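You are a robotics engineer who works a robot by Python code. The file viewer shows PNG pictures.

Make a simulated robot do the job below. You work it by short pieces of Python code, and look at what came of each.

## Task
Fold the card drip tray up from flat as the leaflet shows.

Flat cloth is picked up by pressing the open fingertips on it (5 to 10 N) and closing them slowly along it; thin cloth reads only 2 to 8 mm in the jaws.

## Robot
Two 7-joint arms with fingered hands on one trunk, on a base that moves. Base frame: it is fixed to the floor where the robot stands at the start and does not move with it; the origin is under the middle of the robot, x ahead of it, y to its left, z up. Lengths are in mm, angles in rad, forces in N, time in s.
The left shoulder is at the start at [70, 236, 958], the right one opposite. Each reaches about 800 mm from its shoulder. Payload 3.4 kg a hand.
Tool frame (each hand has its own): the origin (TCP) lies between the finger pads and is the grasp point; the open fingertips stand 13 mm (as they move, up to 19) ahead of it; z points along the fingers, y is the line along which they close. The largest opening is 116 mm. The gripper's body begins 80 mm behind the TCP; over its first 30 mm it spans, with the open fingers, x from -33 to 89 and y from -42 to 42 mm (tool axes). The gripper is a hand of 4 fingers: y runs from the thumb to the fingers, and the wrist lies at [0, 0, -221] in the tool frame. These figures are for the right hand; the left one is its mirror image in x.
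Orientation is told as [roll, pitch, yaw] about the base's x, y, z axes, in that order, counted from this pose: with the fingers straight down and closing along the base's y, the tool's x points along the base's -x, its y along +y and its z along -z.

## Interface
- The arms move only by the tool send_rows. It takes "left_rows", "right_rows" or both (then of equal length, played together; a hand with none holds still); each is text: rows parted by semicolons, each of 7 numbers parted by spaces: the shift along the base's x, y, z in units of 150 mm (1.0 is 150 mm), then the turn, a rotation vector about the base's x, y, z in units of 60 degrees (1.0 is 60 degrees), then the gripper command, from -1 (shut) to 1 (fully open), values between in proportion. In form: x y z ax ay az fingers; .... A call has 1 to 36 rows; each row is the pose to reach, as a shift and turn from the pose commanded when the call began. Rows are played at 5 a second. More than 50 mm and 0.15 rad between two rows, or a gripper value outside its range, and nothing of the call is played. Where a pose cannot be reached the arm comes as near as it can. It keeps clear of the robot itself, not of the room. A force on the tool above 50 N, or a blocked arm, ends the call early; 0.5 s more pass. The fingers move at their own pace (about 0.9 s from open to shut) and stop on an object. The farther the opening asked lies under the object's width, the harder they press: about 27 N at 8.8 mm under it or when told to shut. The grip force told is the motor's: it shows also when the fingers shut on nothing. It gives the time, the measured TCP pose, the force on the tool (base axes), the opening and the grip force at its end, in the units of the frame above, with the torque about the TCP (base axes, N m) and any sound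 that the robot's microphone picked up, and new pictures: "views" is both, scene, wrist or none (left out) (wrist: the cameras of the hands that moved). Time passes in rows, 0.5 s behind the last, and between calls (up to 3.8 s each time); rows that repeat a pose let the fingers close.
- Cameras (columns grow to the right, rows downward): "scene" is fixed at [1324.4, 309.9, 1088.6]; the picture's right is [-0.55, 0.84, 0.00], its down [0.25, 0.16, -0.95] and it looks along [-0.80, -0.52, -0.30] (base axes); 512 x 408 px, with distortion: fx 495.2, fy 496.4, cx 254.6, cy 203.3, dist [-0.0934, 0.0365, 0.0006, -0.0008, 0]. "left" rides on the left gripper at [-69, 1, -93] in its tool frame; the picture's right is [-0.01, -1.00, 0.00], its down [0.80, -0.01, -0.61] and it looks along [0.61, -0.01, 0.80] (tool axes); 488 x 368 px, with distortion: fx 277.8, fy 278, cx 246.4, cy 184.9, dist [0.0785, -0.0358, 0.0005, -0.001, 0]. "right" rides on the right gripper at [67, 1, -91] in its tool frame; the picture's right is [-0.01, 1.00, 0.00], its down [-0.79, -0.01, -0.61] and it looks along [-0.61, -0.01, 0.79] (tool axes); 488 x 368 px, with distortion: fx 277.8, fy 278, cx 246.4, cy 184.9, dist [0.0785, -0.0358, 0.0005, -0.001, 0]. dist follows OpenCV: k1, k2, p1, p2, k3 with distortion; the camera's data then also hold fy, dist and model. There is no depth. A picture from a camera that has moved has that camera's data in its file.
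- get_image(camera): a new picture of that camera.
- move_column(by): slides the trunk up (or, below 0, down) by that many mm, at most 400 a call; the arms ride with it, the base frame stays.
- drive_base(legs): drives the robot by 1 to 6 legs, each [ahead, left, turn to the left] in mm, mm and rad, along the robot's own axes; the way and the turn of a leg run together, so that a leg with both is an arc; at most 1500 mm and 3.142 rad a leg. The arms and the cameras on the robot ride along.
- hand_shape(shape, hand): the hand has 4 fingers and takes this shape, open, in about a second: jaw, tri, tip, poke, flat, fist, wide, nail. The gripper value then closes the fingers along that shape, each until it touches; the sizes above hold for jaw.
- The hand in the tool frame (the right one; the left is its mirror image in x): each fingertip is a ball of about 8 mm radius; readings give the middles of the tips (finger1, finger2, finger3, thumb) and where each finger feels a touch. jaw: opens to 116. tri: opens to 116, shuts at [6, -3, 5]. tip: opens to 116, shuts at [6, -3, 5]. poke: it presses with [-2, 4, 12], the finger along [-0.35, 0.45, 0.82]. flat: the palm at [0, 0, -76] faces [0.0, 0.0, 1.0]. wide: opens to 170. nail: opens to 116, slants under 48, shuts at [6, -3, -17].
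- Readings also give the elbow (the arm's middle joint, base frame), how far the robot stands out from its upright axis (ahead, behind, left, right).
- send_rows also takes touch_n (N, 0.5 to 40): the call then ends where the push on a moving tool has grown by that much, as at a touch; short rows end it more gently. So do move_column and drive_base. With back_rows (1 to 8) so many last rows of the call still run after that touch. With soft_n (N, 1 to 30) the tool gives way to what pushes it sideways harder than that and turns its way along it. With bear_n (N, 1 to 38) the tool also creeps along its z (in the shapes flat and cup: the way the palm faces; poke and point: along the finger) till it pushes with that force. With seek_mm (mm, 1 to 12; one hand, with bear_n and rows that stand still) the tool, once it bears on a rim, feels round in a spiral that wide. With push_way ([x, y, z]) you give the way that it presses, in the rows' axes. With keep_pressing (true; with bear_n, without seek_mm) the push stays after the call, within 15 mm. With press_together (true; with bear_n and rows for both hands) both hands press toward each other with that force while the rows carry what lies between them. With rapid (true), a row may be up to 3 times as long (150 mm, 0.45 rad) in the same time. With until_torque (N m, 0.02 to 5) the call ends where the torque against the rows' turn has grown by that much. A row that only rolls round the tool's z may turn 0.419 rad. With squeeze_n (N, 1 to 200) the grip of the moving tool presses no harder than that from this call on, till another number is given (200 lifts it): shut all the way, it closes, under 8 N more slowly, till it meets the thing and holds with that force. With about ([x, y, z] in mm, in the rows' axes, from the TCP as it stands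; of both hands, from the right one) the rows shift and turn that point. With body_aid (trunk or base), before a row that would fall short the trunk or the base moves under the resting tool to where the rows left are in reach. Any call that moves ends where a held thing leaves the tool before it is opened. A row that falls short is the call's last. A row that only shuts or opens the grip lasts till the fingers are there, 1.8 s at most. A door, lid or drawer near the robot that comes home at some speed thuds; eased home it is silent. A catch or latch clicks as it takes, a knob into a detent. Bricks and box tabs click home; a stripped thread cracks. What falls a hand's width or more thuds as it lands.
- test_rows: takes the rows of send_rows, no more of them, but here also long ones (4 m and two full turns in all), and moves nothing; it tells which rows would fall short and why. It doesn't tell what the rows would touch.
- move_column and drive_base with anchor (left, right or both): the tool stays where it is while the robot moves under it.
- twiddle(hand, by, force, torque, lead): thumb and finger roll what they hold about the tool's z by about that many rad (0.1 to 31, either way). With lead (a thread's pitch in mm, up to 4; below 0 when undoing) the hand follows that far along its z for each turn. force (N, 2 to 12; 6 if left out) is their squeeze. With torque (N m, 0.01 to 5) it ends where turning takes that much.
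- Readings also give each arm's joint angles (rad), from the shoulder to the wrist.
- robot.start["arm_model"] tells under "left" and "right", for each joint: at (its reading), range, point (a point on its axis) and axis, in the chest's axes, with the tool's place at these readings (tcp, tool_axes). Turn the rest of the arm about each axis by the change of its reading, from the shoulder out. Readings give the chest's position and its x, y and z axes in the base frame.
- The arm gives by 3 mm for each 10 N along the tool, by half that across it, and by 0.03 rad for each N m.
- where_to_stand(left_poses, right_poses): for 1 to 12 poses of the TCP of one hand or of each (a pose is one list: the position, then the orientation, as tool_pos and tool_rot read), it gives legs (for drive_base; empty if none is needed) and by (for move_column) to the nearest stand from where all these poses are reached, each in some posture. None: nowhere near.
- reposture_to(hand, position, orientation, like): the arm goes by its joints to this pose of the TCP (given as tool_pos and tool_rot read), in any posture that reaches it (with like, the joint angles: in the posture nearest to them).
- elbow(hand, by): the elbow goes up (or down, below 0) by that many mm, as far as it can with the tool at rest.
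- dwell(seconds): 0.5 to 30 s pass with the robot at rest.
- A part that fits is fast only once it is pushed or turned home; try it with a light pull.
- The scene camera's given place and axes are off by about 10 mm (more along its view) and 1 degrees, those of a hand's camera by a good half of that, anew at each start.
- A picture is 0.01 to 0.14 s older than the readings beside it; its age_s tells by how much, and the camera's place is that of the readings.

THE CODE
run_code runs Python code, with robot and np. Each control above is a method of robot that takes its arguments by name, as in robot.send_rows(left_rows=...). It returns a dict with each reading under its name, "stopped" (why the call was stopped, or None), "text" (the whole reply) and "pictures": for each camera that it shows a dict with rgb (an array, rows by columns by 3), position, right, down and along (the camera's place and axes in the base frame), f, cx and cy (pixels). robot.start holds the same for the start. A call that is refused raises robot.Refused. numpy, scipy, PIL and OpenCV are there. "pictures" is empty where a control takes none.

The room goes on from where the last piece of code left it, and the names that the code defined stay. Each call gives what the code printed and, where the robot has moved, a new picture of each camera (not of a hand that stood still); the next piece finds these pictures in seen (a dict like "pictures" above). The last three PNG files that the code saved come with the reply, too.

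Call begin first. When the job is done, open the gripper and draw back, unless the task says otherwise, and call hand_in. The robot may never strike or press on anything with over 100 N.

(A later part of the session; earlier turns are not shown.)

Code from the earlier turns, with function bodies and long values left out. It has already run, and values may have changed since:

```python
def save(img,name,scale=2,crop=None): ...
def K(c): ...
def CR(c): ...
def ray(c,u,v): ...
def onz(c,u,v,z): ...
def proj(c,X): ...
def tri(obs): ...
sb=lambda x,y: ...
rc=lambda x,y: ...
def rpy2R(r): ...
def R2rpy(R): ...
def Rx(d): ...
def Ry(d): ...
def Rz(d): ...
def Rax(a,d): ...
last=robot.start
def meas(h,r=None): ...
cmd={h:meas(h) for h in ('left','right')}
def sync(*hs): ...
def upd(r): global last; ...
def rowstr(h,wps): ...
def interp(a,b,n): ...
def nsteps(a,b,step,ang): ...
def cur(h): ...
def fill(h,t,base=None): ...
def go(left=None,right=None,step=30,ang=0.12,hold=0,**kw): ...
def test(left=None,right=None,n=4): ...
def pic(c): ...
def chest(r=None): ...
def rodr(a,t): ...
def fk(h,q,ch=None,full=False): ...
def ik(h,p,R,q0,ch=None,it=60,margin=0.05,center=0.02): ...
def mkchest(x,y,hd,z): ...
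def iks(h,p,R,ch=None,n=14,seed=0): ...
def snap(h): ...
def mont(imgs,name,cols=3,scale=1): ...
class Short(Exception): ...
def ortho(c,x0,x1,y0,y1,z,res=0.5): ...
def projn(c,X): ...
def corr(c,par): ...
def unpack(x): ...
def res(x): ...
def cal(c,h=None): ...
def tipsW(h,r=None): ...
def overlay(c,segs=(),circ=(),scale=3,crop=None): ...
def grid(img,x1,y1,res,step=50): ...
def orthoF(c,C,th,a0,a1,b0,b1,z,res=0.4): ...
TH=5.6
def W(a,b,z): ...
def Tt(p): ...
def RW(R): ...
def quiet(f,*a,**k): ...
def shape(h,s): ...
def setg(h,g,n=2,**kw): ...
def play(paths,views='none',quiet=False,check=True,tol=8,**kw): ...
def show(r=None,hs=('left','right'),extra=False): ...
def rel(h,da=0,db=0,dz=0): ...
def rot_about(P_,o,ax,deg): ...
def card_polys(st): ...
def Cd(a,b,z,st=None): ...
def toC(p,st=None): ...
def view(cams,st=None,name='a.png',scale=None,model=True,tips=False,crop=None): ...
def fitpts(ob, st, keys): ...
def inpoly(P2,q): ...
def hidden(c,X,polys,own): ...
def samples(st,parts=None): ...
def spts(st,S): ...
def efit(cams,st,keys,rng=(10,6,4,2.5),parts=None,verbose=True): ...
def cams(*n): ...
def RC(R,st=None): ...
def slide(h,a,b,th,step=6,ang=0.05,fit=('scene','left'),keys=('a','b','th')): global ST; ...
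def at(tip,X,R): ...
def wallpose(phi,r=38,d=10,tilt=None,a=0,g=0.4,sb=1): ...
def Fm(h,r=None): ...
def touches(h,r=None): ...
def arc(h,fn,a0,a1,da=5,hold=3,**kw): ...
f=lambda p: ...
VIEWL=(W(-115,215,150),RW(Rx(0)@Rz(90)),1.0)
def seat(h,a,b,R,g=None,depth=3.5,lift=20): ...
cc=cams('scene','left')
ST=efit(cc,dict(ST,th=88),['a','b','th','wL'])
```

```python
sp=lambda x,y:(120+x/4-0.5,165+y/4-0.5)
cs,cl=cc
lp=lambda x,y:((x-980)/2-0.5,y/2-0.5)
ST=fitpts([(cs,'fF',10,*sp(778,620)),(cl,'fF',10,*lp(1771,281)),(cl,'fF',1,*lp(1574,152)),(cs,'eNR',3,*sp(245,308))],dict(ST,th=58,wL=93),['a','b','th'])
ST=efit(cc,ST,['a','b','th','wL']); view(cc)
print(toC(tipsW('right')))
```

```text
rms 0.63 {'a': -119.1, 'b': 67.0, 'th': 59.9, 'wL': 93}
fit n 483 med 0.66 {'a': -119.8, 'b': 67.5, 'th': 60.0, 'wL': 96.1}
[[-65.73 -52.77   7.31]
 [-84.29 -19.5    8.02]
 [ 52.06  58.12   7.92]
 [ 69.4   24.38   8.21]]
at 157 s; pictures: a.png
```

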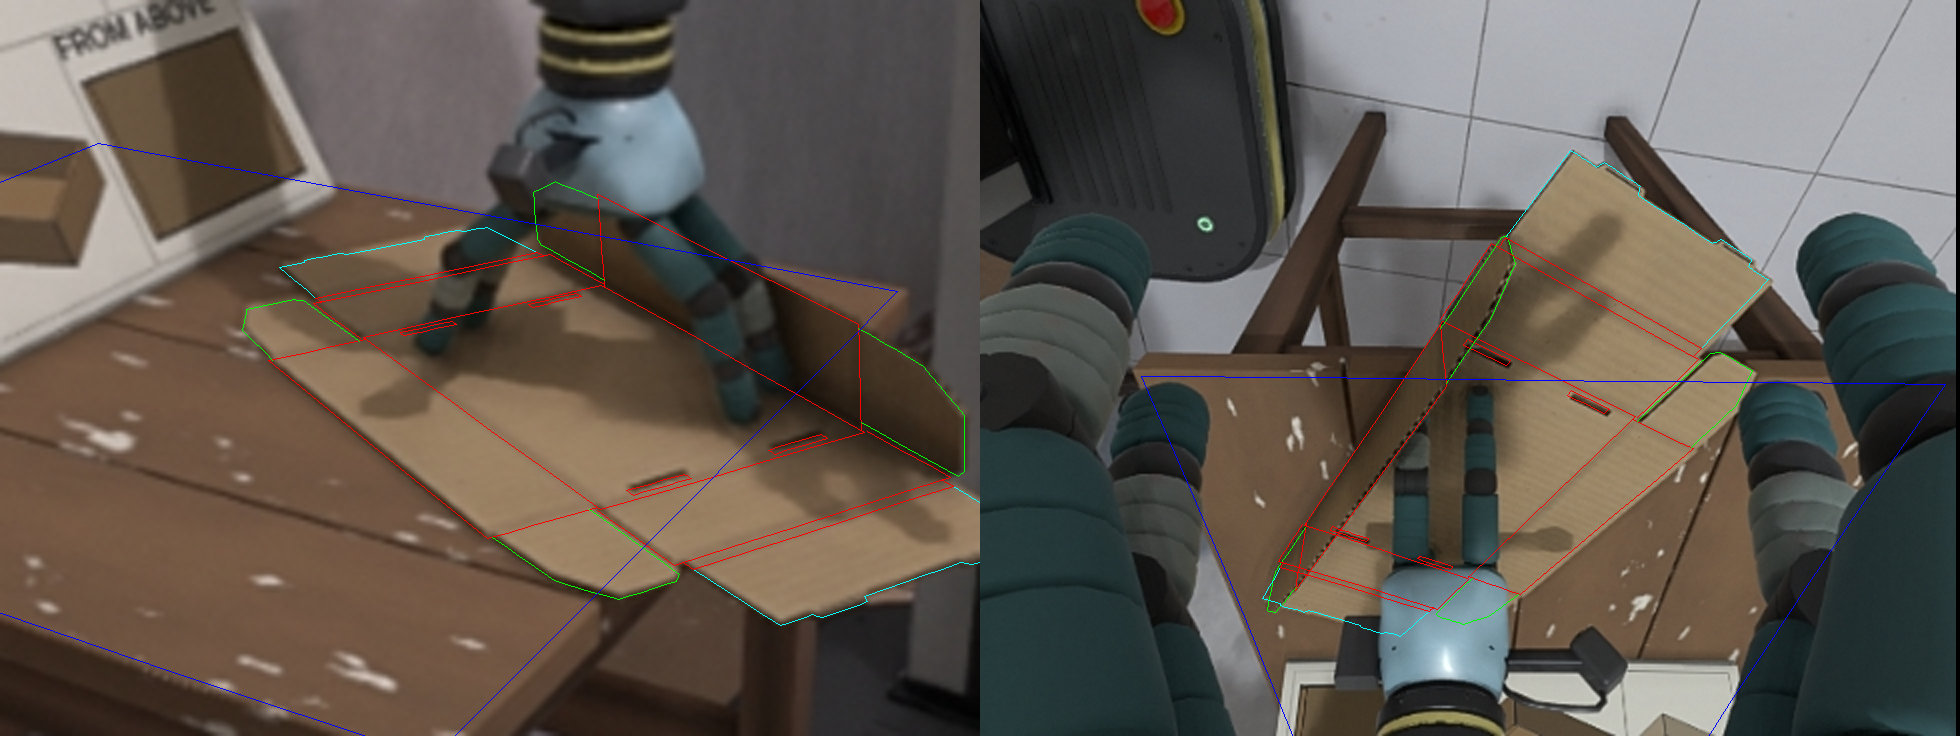

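```python
def spin(h,deg,ang=0.14):
    p,R,g=cur(h);n=int(np.ceil(abs(np.radians(deg))/ang))
    return play({h:[(p,Rz(deg*(k+1)/n)@R,g) for k in range(n)]},quiet=True)
quiet(go,right=(Cd(-5,-2,12),None),step=5)
quiet(go,right=(Cd(-5,-2,70),None))
spin('right',-185)
seat('right',0,3,RC(Rz(-90+24)))
slide('right',-118,62,120,ang=0.06,fit=None)
cc=cams('scene','left'); ST=efit(cc,dict(ST,th=116),['a','b','th','wL'],rng=(16,10,6,4,2.5)); view(cc)
print(toC(tipsW('right')))
```

```text
right hand would fall short: row 24 (row 24: joint 7 at its end (1 is at the shoulder); short by 0.0 mm and 0.576 rad; another posture of the arm reaches the last pose; with body_aid the robot looks for a place from which the rows are in reach)
right fingertips at the last pose, as now bent (base frame): [[592.0, -56.0, 794.0], [630.0, -55.0, 794.0], [632.0, -212.0, 794.0], [594.0, -212.0, 794.0]]
Traceback (most recent call last):
  File "code33", line 7, in <module>
    spin('right',-185)
    ~~~~^^^^^^^^^^^^^^
  File "code33", line 4, in spin
    return play({h:[(p,Rz(deg*(k+1)/n)@R,g) for k in range(n)]},quiet=True)
  File "code16", line 12, in play
    if 'fall short' in t: print(t); raise Short('test')
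                                    ^^^^^^^^^^^^^^^^^^^
Short: test
at 159 s; pictures: scene, right
```

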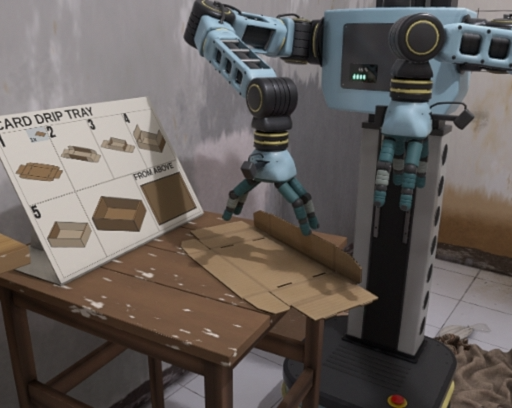

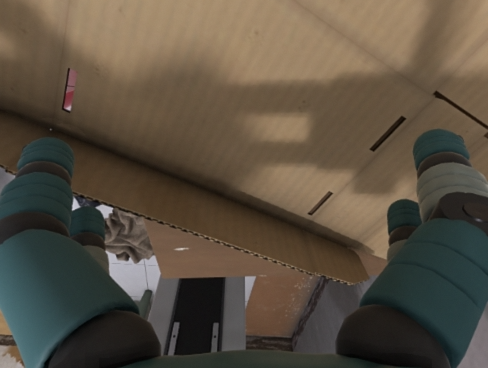

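```python
spin('right',-92);spin('right',-93)
seat('right',0,3,RC(Rz(-90+24)))
slide('right',-118,62,120,ang=0.06,fit=None)
cc=cams('scene','left'); ST=efit(cc,dict(ST,th=116),['a','b','th','wL'],rng=(16,10,6,4,2.5)); view(cc)
print(toC(tipsW('right')))
```

```text
t 169.0 stopped: None
  right T [-124.2   71.3    4.2] [0.0, 0.003, -0.008] F [-0.  -1.   5.6] M [0.13, 0.01, -0.05] gap 139.3 gf 0.0 right_touch:[[18.7, 78.4, 4.8], [-18.6, 79.2, 4.8], [-19.0, -78.7, 3.5], [17.4, -78.4, 4.0]]
t 173.1 stopped: None
  right T [-121.5   62.     4.5] [0.002, -0.005, 1.026] F [0.5 0.7 6.8] M [-0.01, 0.0, -0.3] gap 140.8 gf 0.1 right_touch:[[21.6, 81.9, 3.3], [-18.9, 77.9, 5.1], [-19.1, -78.1, 3.1], [18.2, -78.2, 3.9]]
fit n 457 med 0.4 {'a': -117.3, 'b': 61.7, 'th': 112.4, 'wL': 93.0}
[[ 58.01  60.79   6.32]
 [ 78.34  27.63   7.41]
 [-55.23 -52.77   7.41]
 [-74.23 -18.93   6.91]]
at 173 s; pictures: scene, right, a.png
```

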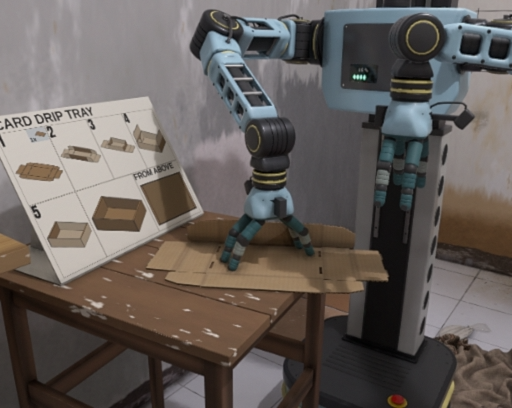

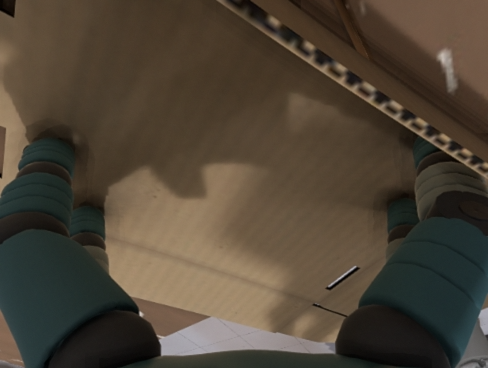

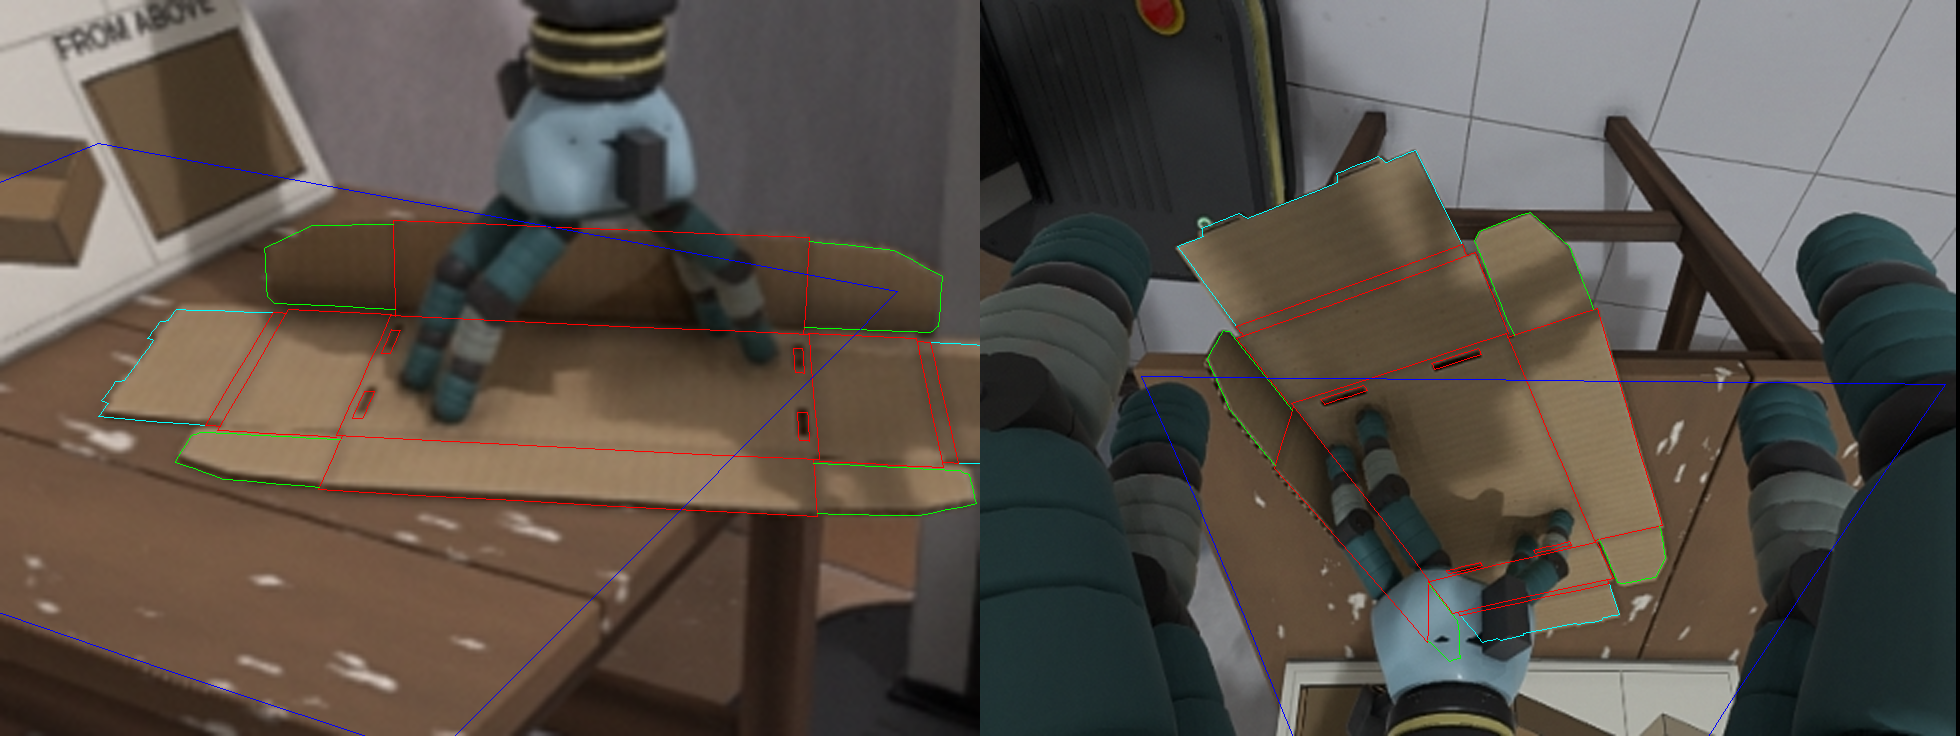

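```python
slide('right',-115,68,182,ang=0.06,fit=None)
cc=cams('scene','left'); ST=efit(cc,dict(ST,th=179),['a','b','th','wL'],rng=(16,10,6,4,2.5))
def flip(st):
    m={'L':'R','R':'L','N':'F','F':'N'};o={}
    for k,v in st.items():
        if k in('a','b'): o[k]=v
        elif k=='th': o[k]=v-180 if v>0 else v+180
        else: o[k[0]+''.join(m[c] for c in k[1:])]=v
    return o
ST=flip(ST);print(ST)
quiet(go,right=(rel('right',dz=6,db=5),None),step=5)
seat('right',0,-10,RC(Rz(90)))
cc=cams('scene','left'); ST=efit(cc,ST,['a','b','th','wR']); view(cc)
```

```text
t 178.1 stopped: None
  right T [-115.1   65.7    4.1] [-0.002, 0.0, 2.252] F [-0.6 -0.2  4.7] M [-0.02, -0.02, -0.21] gap 139.6 gf 0.0 right_touch:[[21.1, 83.4, 2.2], [-18.9, 78.3, 3.7], [-19.1, -77.2, 4.2], [19.4, -78.5, 4.5]]
fit n 453 med 0.27 {'a': -117.8, 'b': 61.2, 'th': 176.8, 'wL': 93.6}
{'a': -117.8, 'b': 61.2, 'th': -3.1999999999999886, 'wR': 93.6}
t 184.2 stopped: None
  right T [-119.1   52.8    3. ] [0.0, -0.002, 1.617] F [-0.4 -0.2  4.9] M [-0.02, -0.11, 0.01] gap 143.0 gf 0.1 right_touch:[[18.5, 77.6, 3.8], [-18.9, 78.4, 4.1], [-19.3, -78.9, 3.2], [17.3, -77.7, 3.5]]
fit n 435 med 0.27 {'a': -117.6, 'b': 61.7, 'th': -3.0, 'wR': 93.5}
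at 184 s; pictures: scene, right, a.png
```

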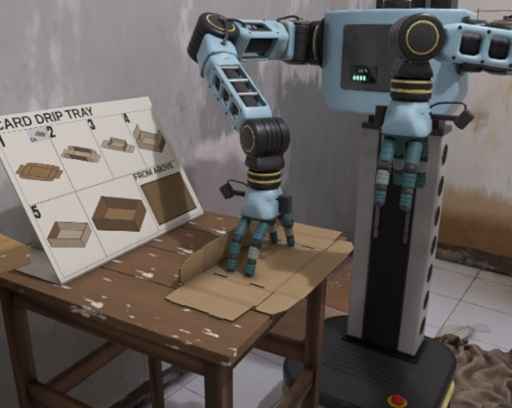

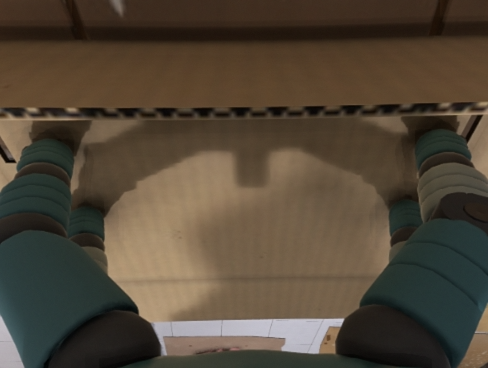

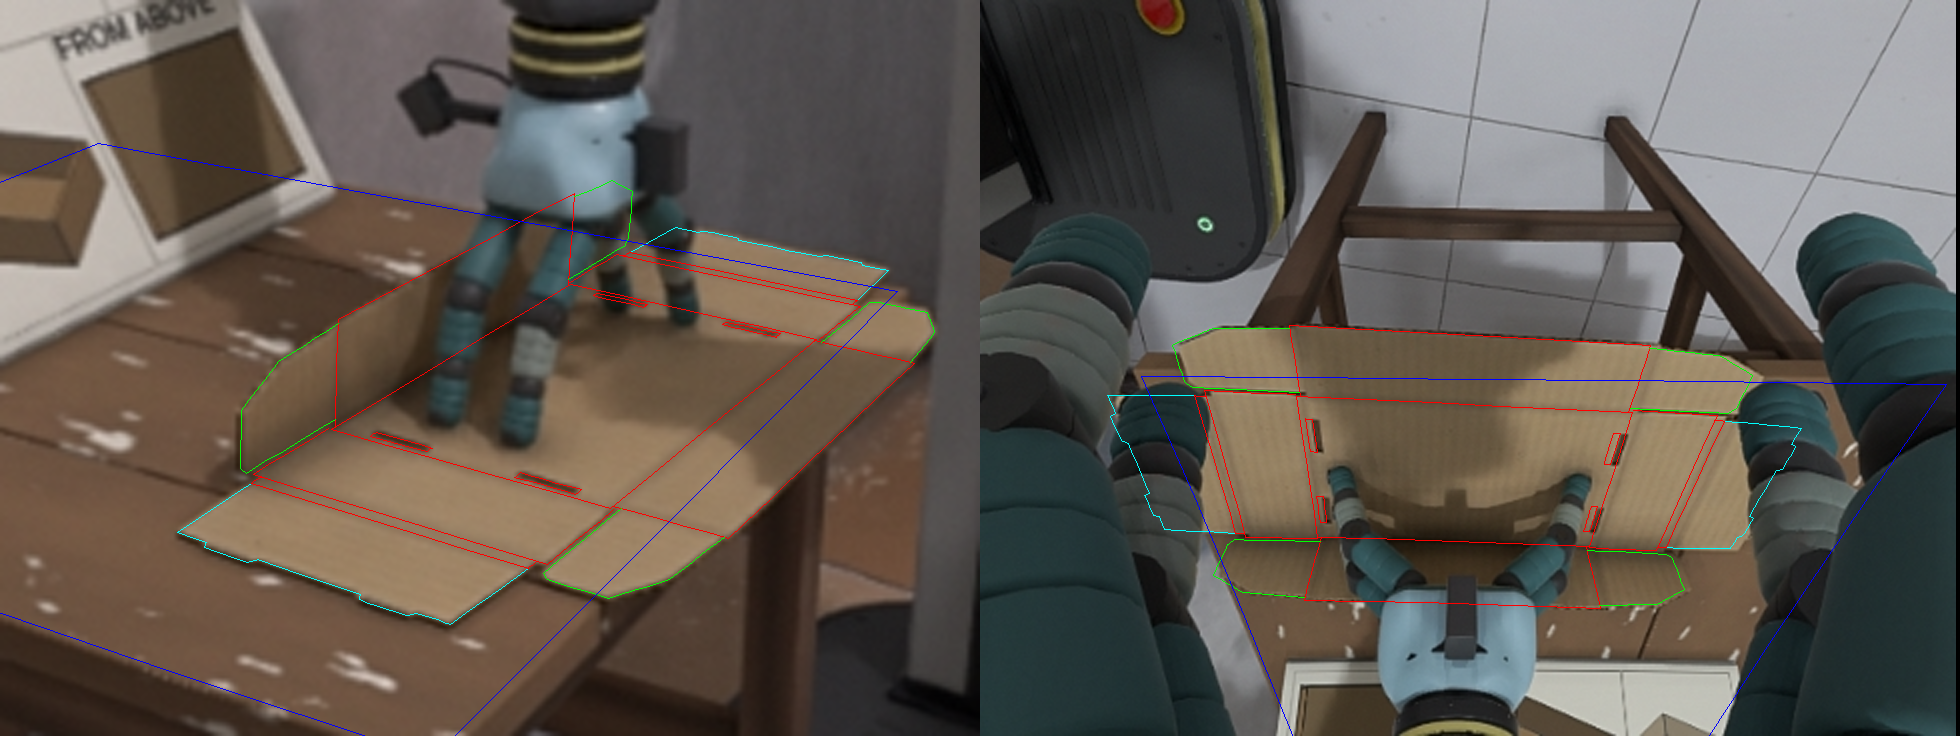

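```python
slide('right',-116,73,1.5,step=3,ang=0.02)
go(right=(rel('right',dz=-2.5),None),hold=2)
p,R,g=wallpose(-20,r=42)
quiet(go,left=(p+Rz(TH)@np.array([0,90,60]),R,g))
quiet(go,left=(p+Rz(TH)@np.array([0,60,-8]),R,g))
quiet(go,left=wallpose(-20,r=42),step=15)
f=lambda p:wallpose(p,r=np.interp(p,[-20,20,60,80],[42,40,40,43]))
for a0,a1 in [(-20,20),(20,60),(60,100),(100,131),(131,70)]: 
    r=arc('left',f,a0,a1)
    if r['stopped']: break
quiet(go,left=(rel('left',db=50,dz=40),None))
quiet(go,left=VIEWL,hold=1)
cc=cams('scene','right','left')
ST=efit(cc,dict(ST,wL=88),['a','b','th','wL','wR'])
view(cc[::2])
```

```text
t 186.0 stopped: None
  right T [-116.2   62.2    5.7] [0.001, 0.003, 1.688] F [-0.6 -2.3  6. ] M [0.0, -0.04, -0.08] gap 137.3 gf 0.0 right_touch:[[18.7, 77.9, 4.2], [-18.6, 78.2, 3.8], [-19.6, -77.4, 4.0], [19.2, -78.1, 3.5]]
fit n 421 med 0.28 {'a': -116.7, 'b': 67.7, 'th': -1.3, 'wR': 93.5}
t 187.1 stopped: None
  right T [-115.3   62.5    3. ] [0.001, 0.003, 1.688] F [-1.4 -2.7 10.4] M [-0.02, 0.03, -0.07] gap 144.3 gf 0.1 right_touch:[[18.5, 79.3, 2.8], [-19.2, 79.2, 2.9], [-18.8, -78.7, 2.6], [18.0, -78.0, 3.6]]
20: t 196.0 left F [-0.4  0.1 -5.3] [None, [-47.0, 119.0, 16.0], [53.0, 118.0, 17.0], None] | right [-1.3 -2.4 12.8] 
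60: t 198.8 left F [ 0.6  3.7 -7.1] [None, [-50.0, 93.0, 28.0], [51.0, 97.0, 33.0], None] | right [-1.3 -3.3 16. ] 
100: t 201.2 left F [-0.3  4.4 -0.8] [None, [-51.0, 66.0, 42.0], None, None] | right [-0.7 -2.8 11.1] 
131: t 203.8 left F [0.8 5.2 1.4] [None, [-52.0, 43.0, 37.0], None, None] | right [ 0.1 -2.1 10.8] 
70: t 207.6 left F [0.1 0.2 0.2] [] | right [ 0.1 -1.2 10.6] 
fit n 451 med 0.33 {'a': -116.8, 'b': 69.4, 'th': -1.3, 'wR': 90.9, 'wL': 90.0}
at 212 s; pictures: scene, right, left, a.png
```

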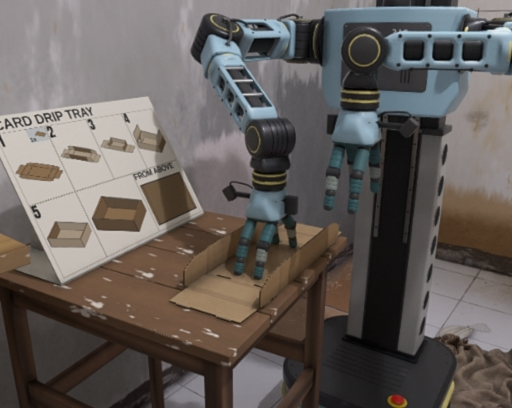

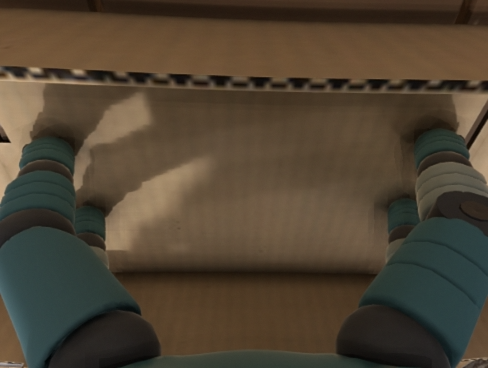

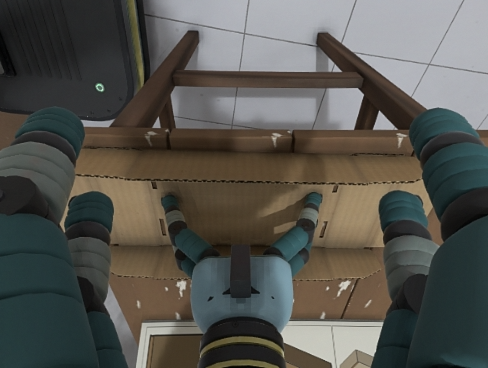

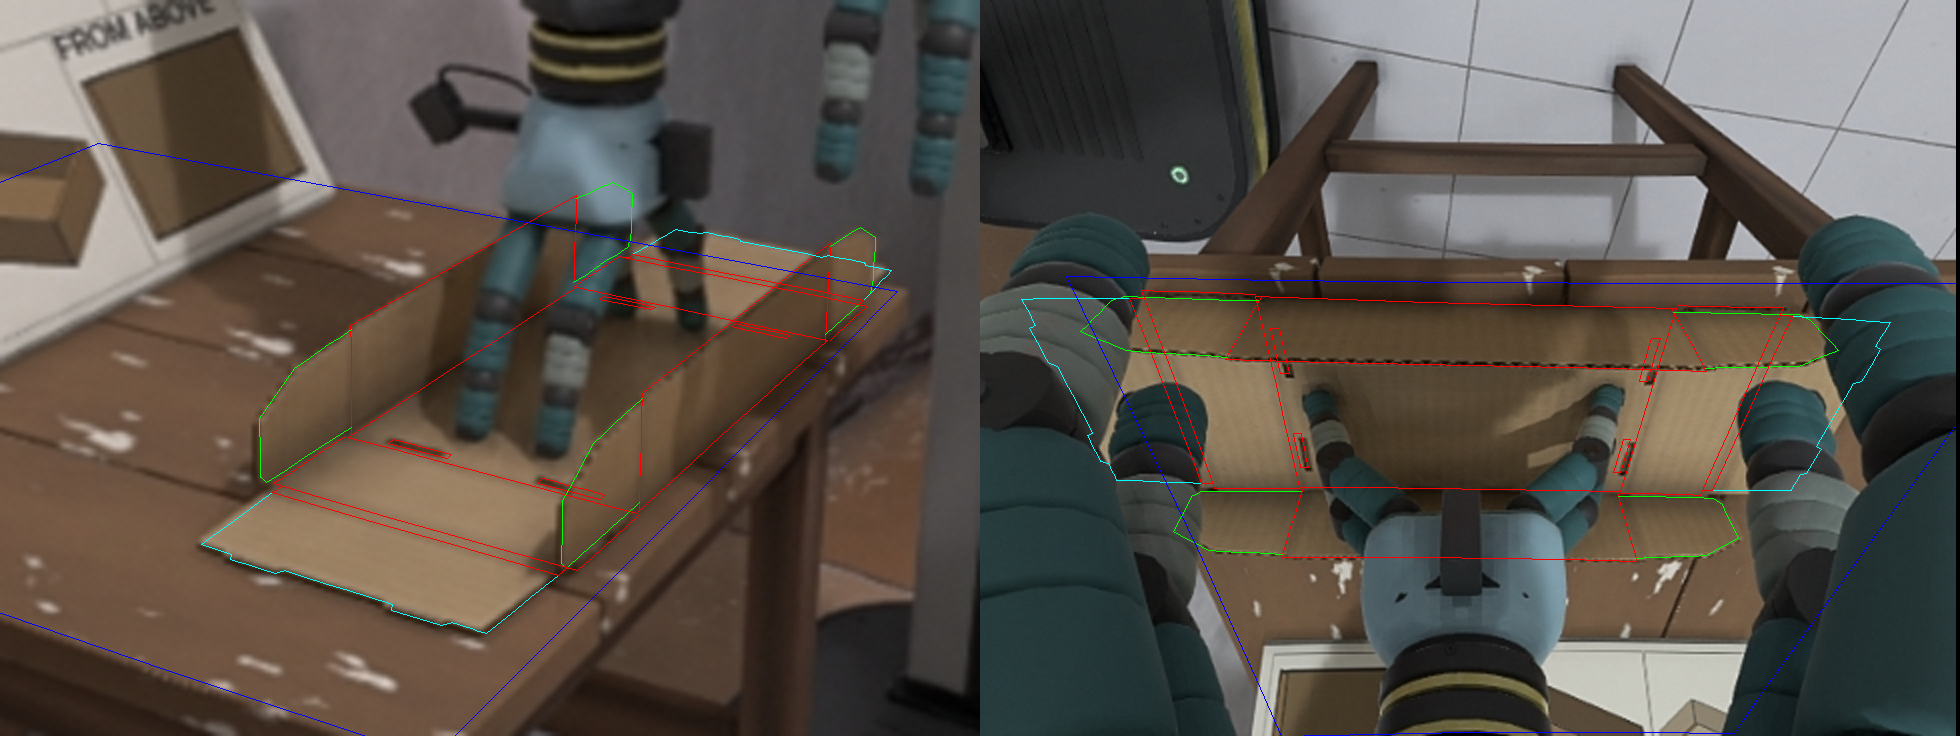

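```python
quiet(go,left=(W(-130,300,170),None))
quiet(seat,'right',0,0,RC(Rz(90+28)),depth=3)
slide('right',-145,42,93,ang=0.06,fit=None)
cc=cams('scene','left'); ST=efit(cc,dict(ST,th=88),['a','b','th','wL','wR'],rng=(16,10,6,4,2.5)); view(cc)
print(toC(tipsW('right')))
```

```text
t 224.6 stopped: None
  right T [-146.9   42.2    3. ] [0.0, -0.003, -2.511] F [-0.4  0.1  7.1] M [-0.02, 0.01, -0.36] gap 139.2 gf 0.1 right_touch:[[22.0, 83.3, 3.1], [-18.4, 78.4, 3.9], [-20.7, -82.7, 2.8], [18.4, -77.9, 4.3]]
fit n 431 med 0.25 {'a': -145.9, 'b': 50.7, 'th': 87.2, 'wR': 94.7, 'wL': 84.5}
[[-63.7  -58.32   6.21]
 [-83.75 -26.38   5.52]
 [ 47.13  60.17   5.02]
 [ 66.89  27.92   5.61]]
at 225 s; pictures: scene, right, left, a.png
```

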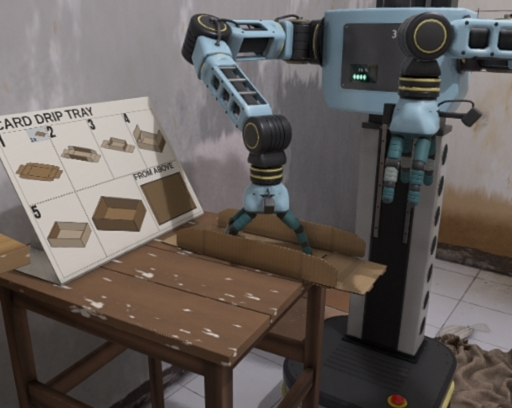

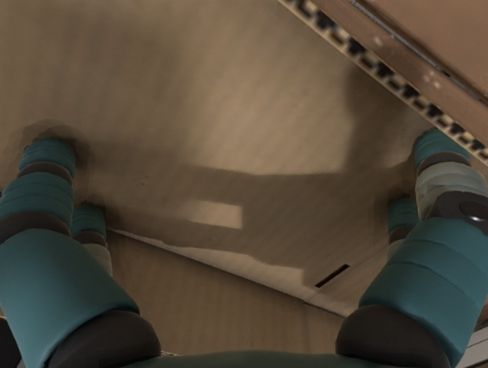

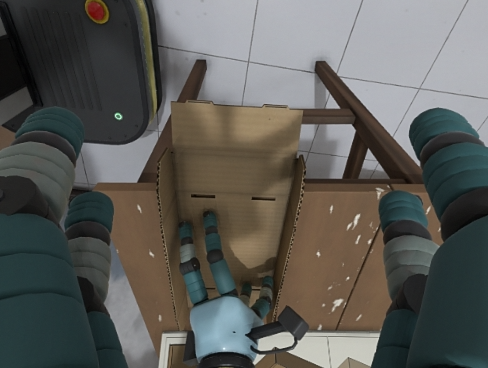

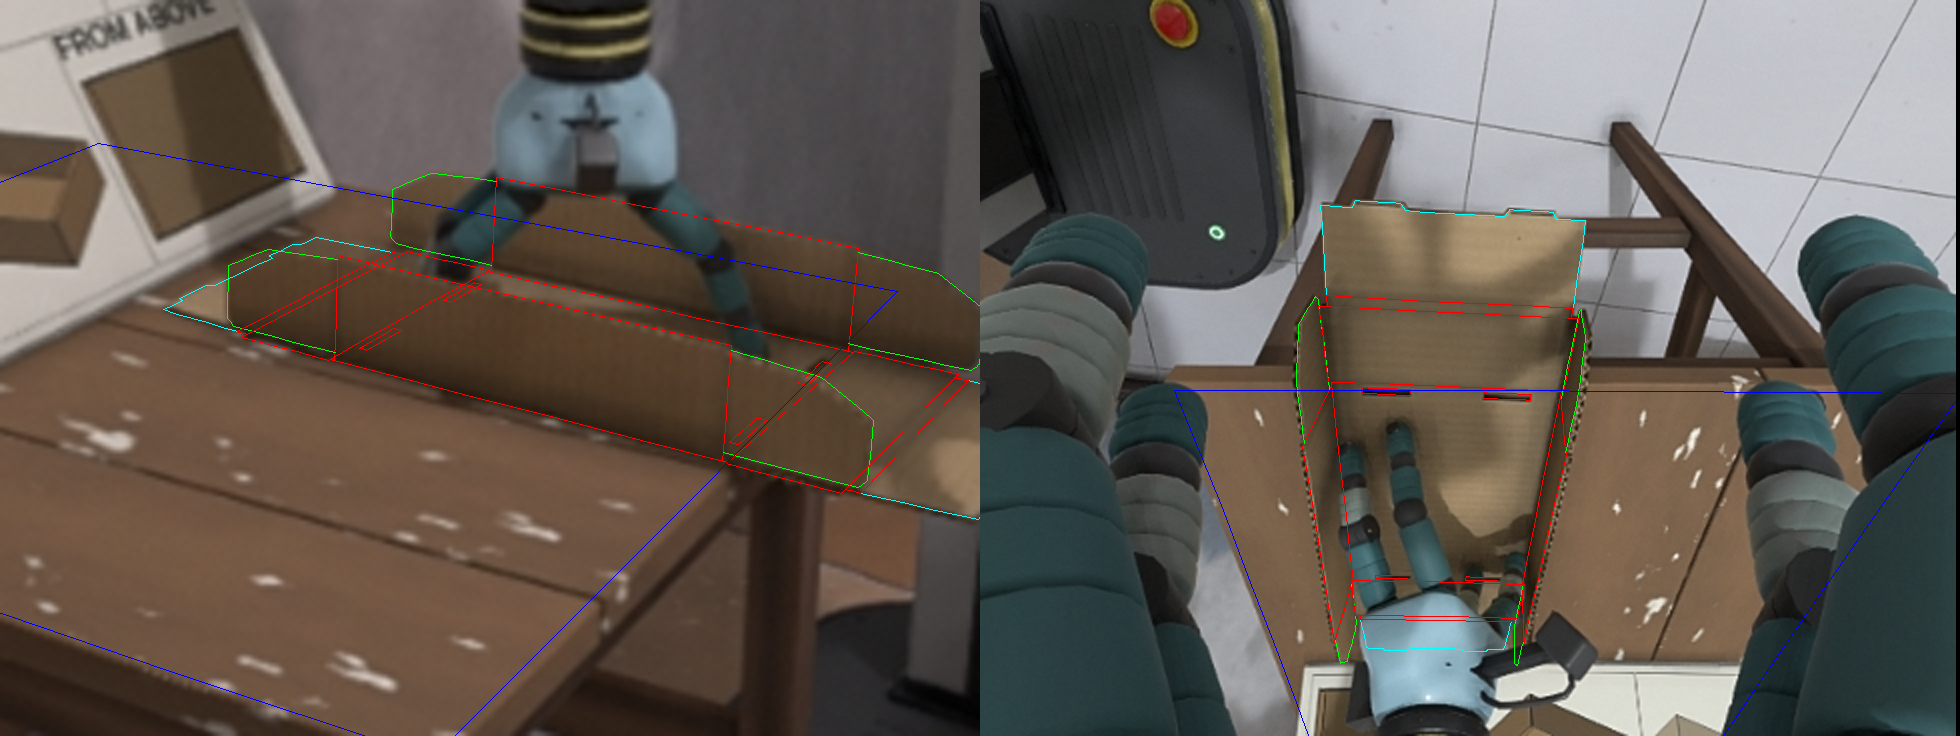

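```python
def unturn(h,deg):
    p,R,g=cur(h); quiet(go,**{h:(p+[0,0,5],Rz(deg)@R)},step=3,ang=0.04)
unturn('right',-6)
quiet(go,right=(rel('right',dz=12),None))
seat('right',-22,0,RC(Rz(90)),g=0.12,depth=4.5)
print(last['right_fingertips'])
VIEW2=(W(-145,235,120),RW(Rx(8)@Rz(90)),1.0)
quiet(go,left=VIEW2,hold=1)
cc=cams('scene','left','right'); ST=efit(cc,dict(ST,wL=90),['a','b','th','wL','wR']); view(cc[:2])
shape('left','poke'); print(last['left_fingertips'])
```

```text
t 232.0 stopped: None
  right T [-148.6   29.8   12.7] [0.0, -0.003, -3.09] F [-0.7 -0.1  5.5] M [0.01, -0.04, 0.04] gap 95.1 gf 0.2 right_touch:[[18.1, 60.1, 11.8], [-19.1, 56.1, 12.2], [-17.8, -56.5, 12.4], [19.3, -58.8, 13.0]]
[[18.9, 56.7, 3.7], [-19.1, 56.1, 4.0], [-18.2, -55.2, 5.1], [17.4, -54.8, 5.9]]
fit n 443 med 0.36 {'a': -144.9, 'b': 48.9, 'th': 86.0, 'wR': 93.3, 'wL': 83.8}
[[-18.9, 11.7, -18.3], [19.4, 11.7, -16.4], [19.5, -11.8, -17.0], [-3.4, 1.8, 6.3]]
at 236 s; pictures: scene, right, left, a.png
```

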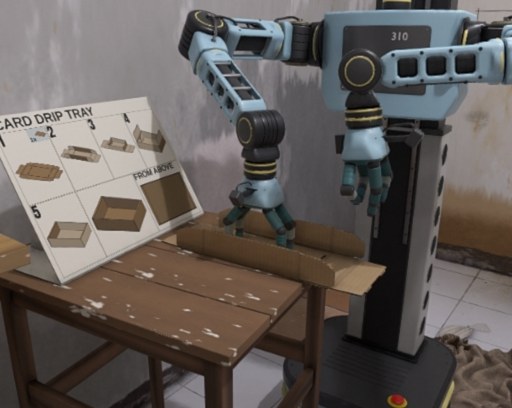

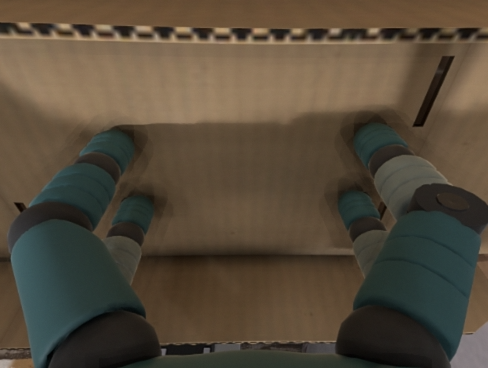

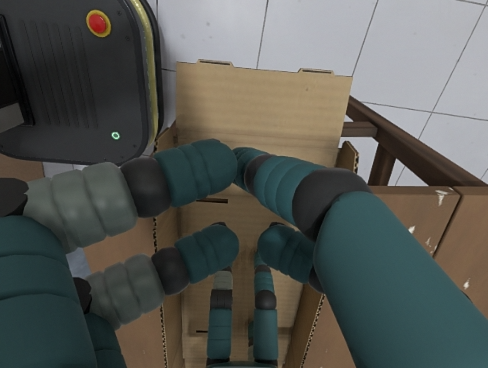

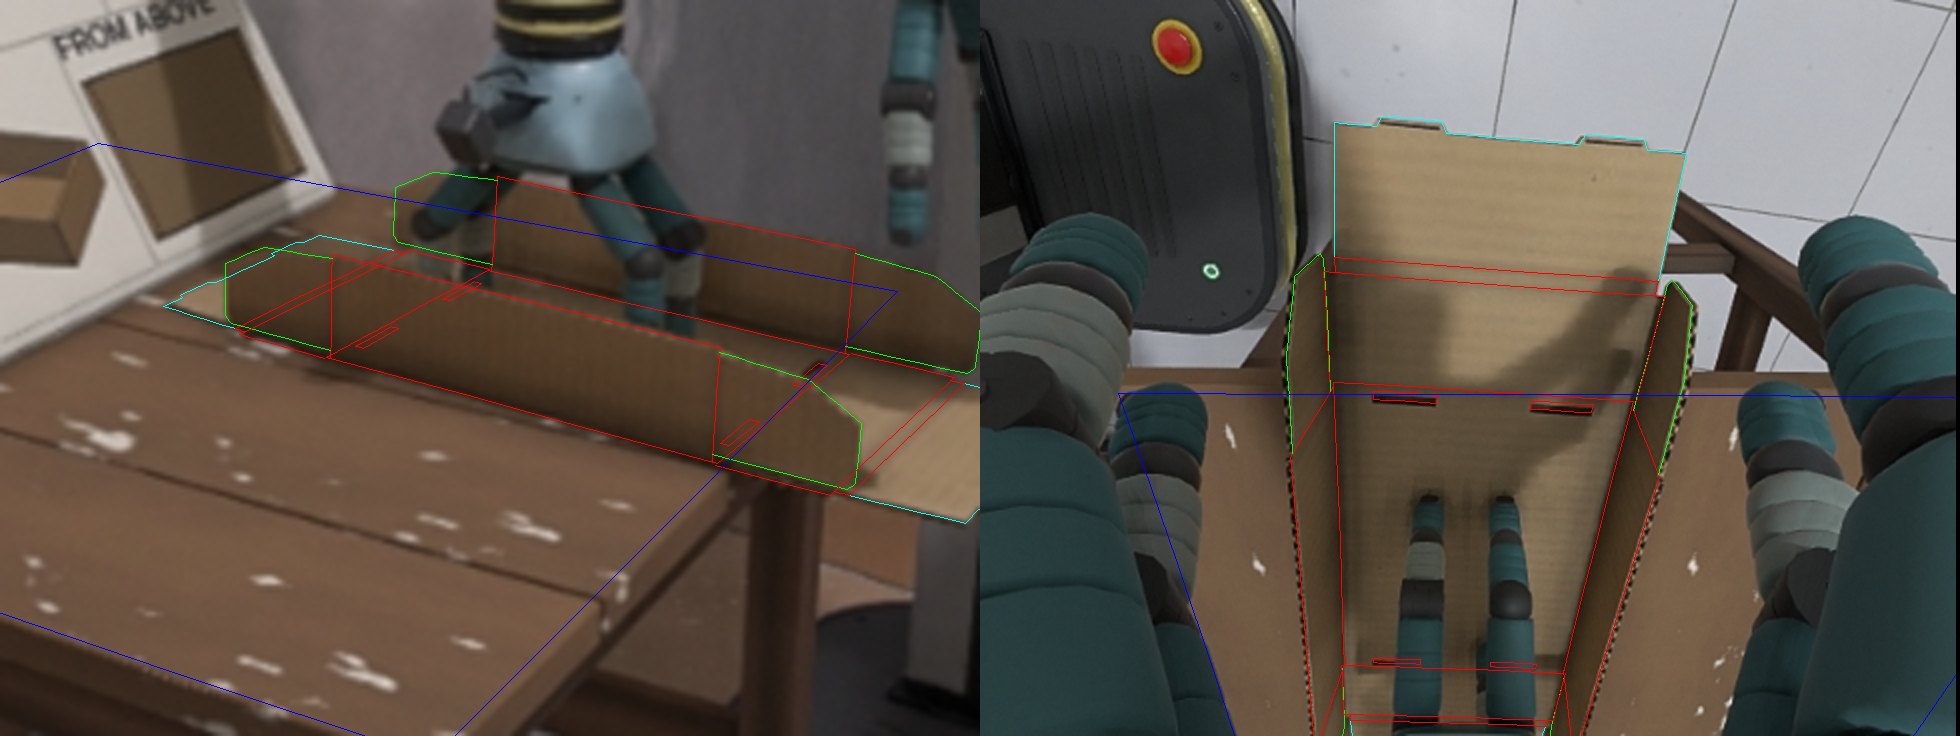

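```python
ZC=-1.0
def seat(h,a,b,R,g=None,depth=3.5,lift=20):
    if Tt(cmd[h][0])[2]<25: quiet(go,**{h:(rel(h,dz=lift),None)})
    tz=np.mean(last[h+'_fingertips'],0)[2]
    z=max(toC(cmd[h][0])[2],tz+22)
    quiet(go,**{h:(Cd(a,b,z),R,g)},hold=1 if g is None else 4)
    tz=np.mean(last[h+'_fingertips'],0)[2]
    quiet(go,**{h:(Cd(a,b,tz+14),None)},step=12)
    return go(**{h:(Cd(a,b,tz+9.3-depth),None)},step=2.5,hold=3)
go(right=(rel('right',dz=-2.5),None),hold=2)
print(last['left_fingertips'])
PK=[-1,0,6.3]
def Rpk(tilt=20,roll=0): return RC(Rx(roll)@Ry(tilt))   # hand leans toward card +a
def wpoke(phi,sb=1,a=78,r=42,d=9.3):
    R=Rpk(22,-sb*25);f=np.radians(phi)
    X=Cd(a,sb*(69+r*np.cos(f)+d*np.sin(f)),r*np.sin(f)-d*np.cos(f))
    return (at(PK,X,R),R,1.0)
p,R,g=wpoke(65); print(Tt(p),R[:,2],R[:,0])
quiet(go,left=(p+[0,0,60],R,g))
go(left=(p,R,g),step=12,hold=1); print(toC(tipsW('left')),last['left_fingertips'])
view(cams('scene','left'),tips=True)
```

```text
t 236.9 stopped: None
  right T [-148.3   29.9   12.8] [-0.002, -0.002, -3.091] F [-1.8  0.2 11.9] M [0.01, -0.1, -0.07] gap 96.7 gf 0.0 right_touch:[[18.9, 60.5, 11.7], [-17.8, 60.6, 11.8], [-18.7, -55.3, 12.3], [17.1, -60.8, 11.9]]
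[[-19.5, 12.9, -20.9], [18.8, 11.6, -21.0], [18.9, -11.1, -20.9], [-0.7, -0.7, 5.7]]
[-236.93  134.96   38.77] [ 0.4  -0.36 -0.84] [-0.13 -0.93  0.34]
t 241.2 stopped: None
  left T [-234.5  137.5   38. ] [-0.464, 0.354, 1.434] F [ 0.9  0.  -0.9] M [-0.01, -0.01, 0.03] gap 0.2 gf 0.0
[[108.06 112.48  44.32]
 [ 72.67 117.23  58.23]
 [ 72.68  96.61  67.71]
 [ 80.67  92.64  34.24]] [[-19.5, 12.9, -20.9], [18.8, 11.6, -21.0], [18.9, -11.1, -20.9], [-0.7, -0.7, 5.7]]
at 241 s; pictures: scene, left, a.png
```

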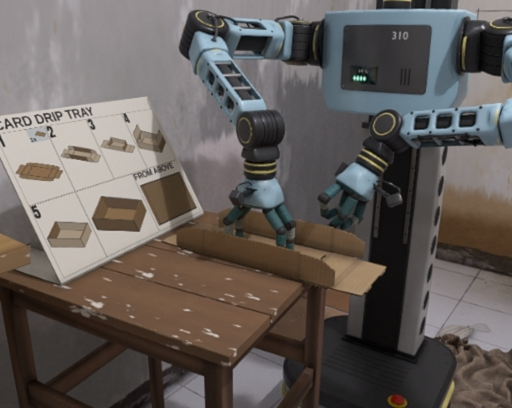

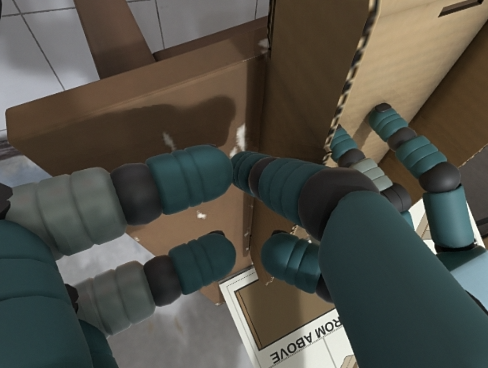

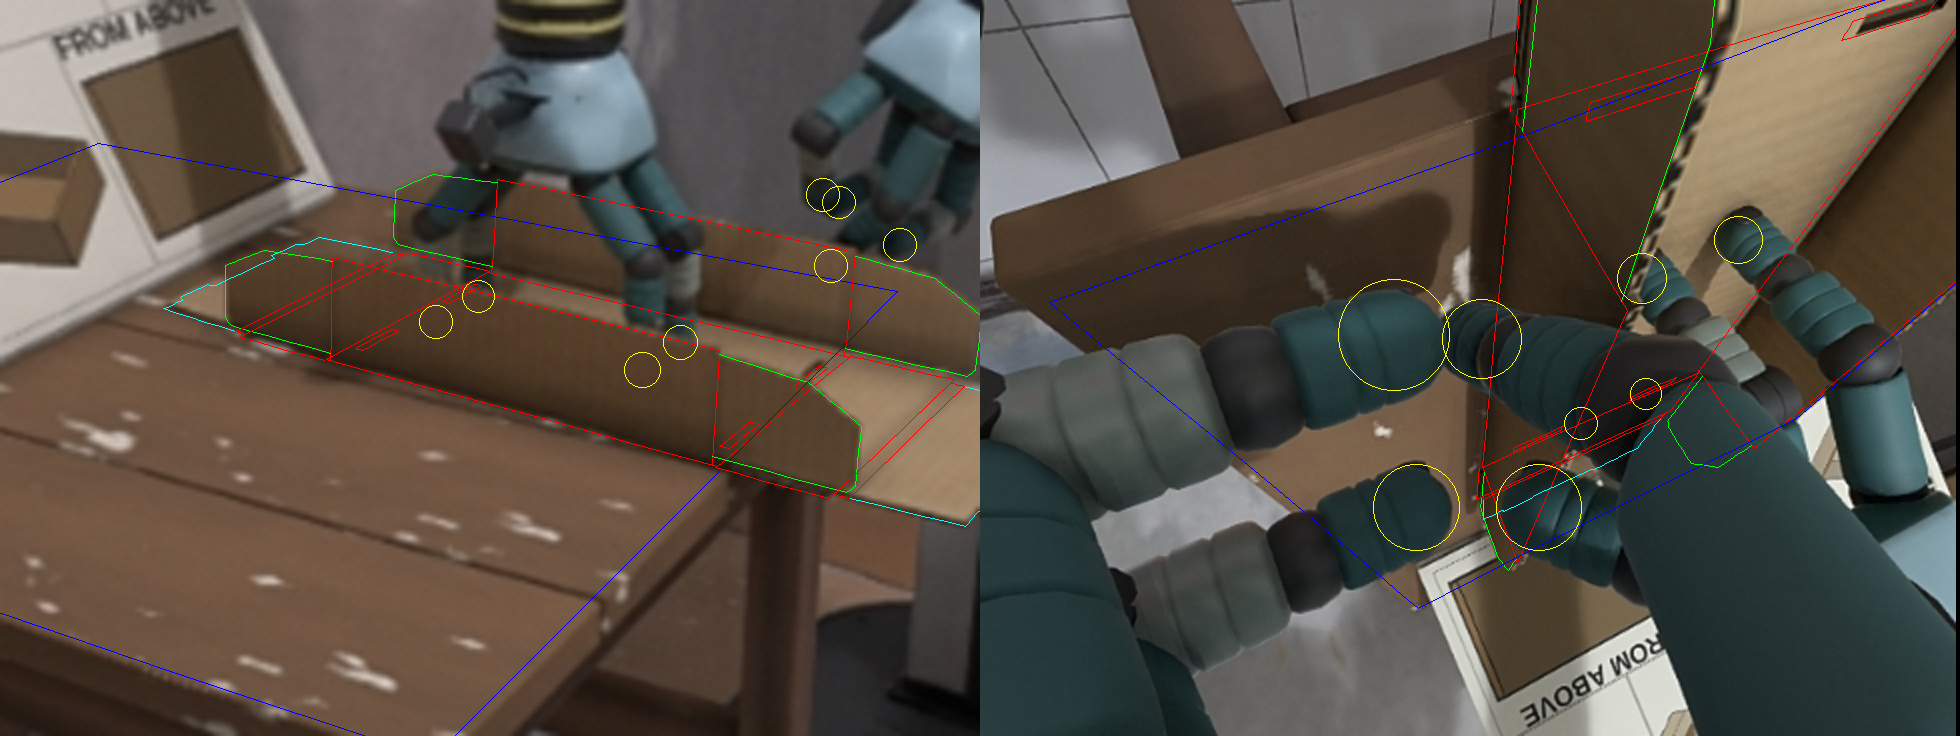

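```python
def trim(h):
    t=cur(h); sync(h); quiet(go,**{h:t},hold=1)
    return np.linalg.norm(meas(h)[0]-t[0]).round(1)
print(trim('left'))
cc=cams('scene','left'); ST=efit(cc,ST,['a','b','th','wL','wR'])
for a0,a1 in [(65,100),(100,120),(120,130),(130,70)]: 
    r=arc('left',wpoke,a0,a1)
    if r['stopped']: break
cc=cams('scene','left'); ST=efit(cc,dict(ST,wL=88),['a','b','th','wL','wR']); view(cc)
```

```text
0.9
fit n 291 med 0.27 {'a': -147.7, 'b': 48.4, 'th': 86.0, 'wR': 91.0, 'wL': 87.7}
100: t 244.3 left F [-1.   0.3  0.3] [None, None, None, [79.0, 63.0, 44.0]] | right [-1.4  0.7 12.1] 
120: t 246.3 left F [-3.   0.8  0.1] [None, None, None, [76.0, 51.0, 36.0]] | right [ 0.6 -0.1 11. ] 
130: t 247.6 left F [-3.6  0.8  2.8] [None, None, None, [74.0, 45.0, 31.0]] | right [ 1. -0. 12.] 
70: t 250.7 left F [-0.4 -0.3  0.1] [] | right [-0.4  0.3 12.3] 
fit n 307 med 0.3 {'a': -147.7, 'b': 48.0, 'th': 86.1, 'wR': 89.9, 'wL': 93.6}
at 251 s; pictures: scene, left, a.png
```

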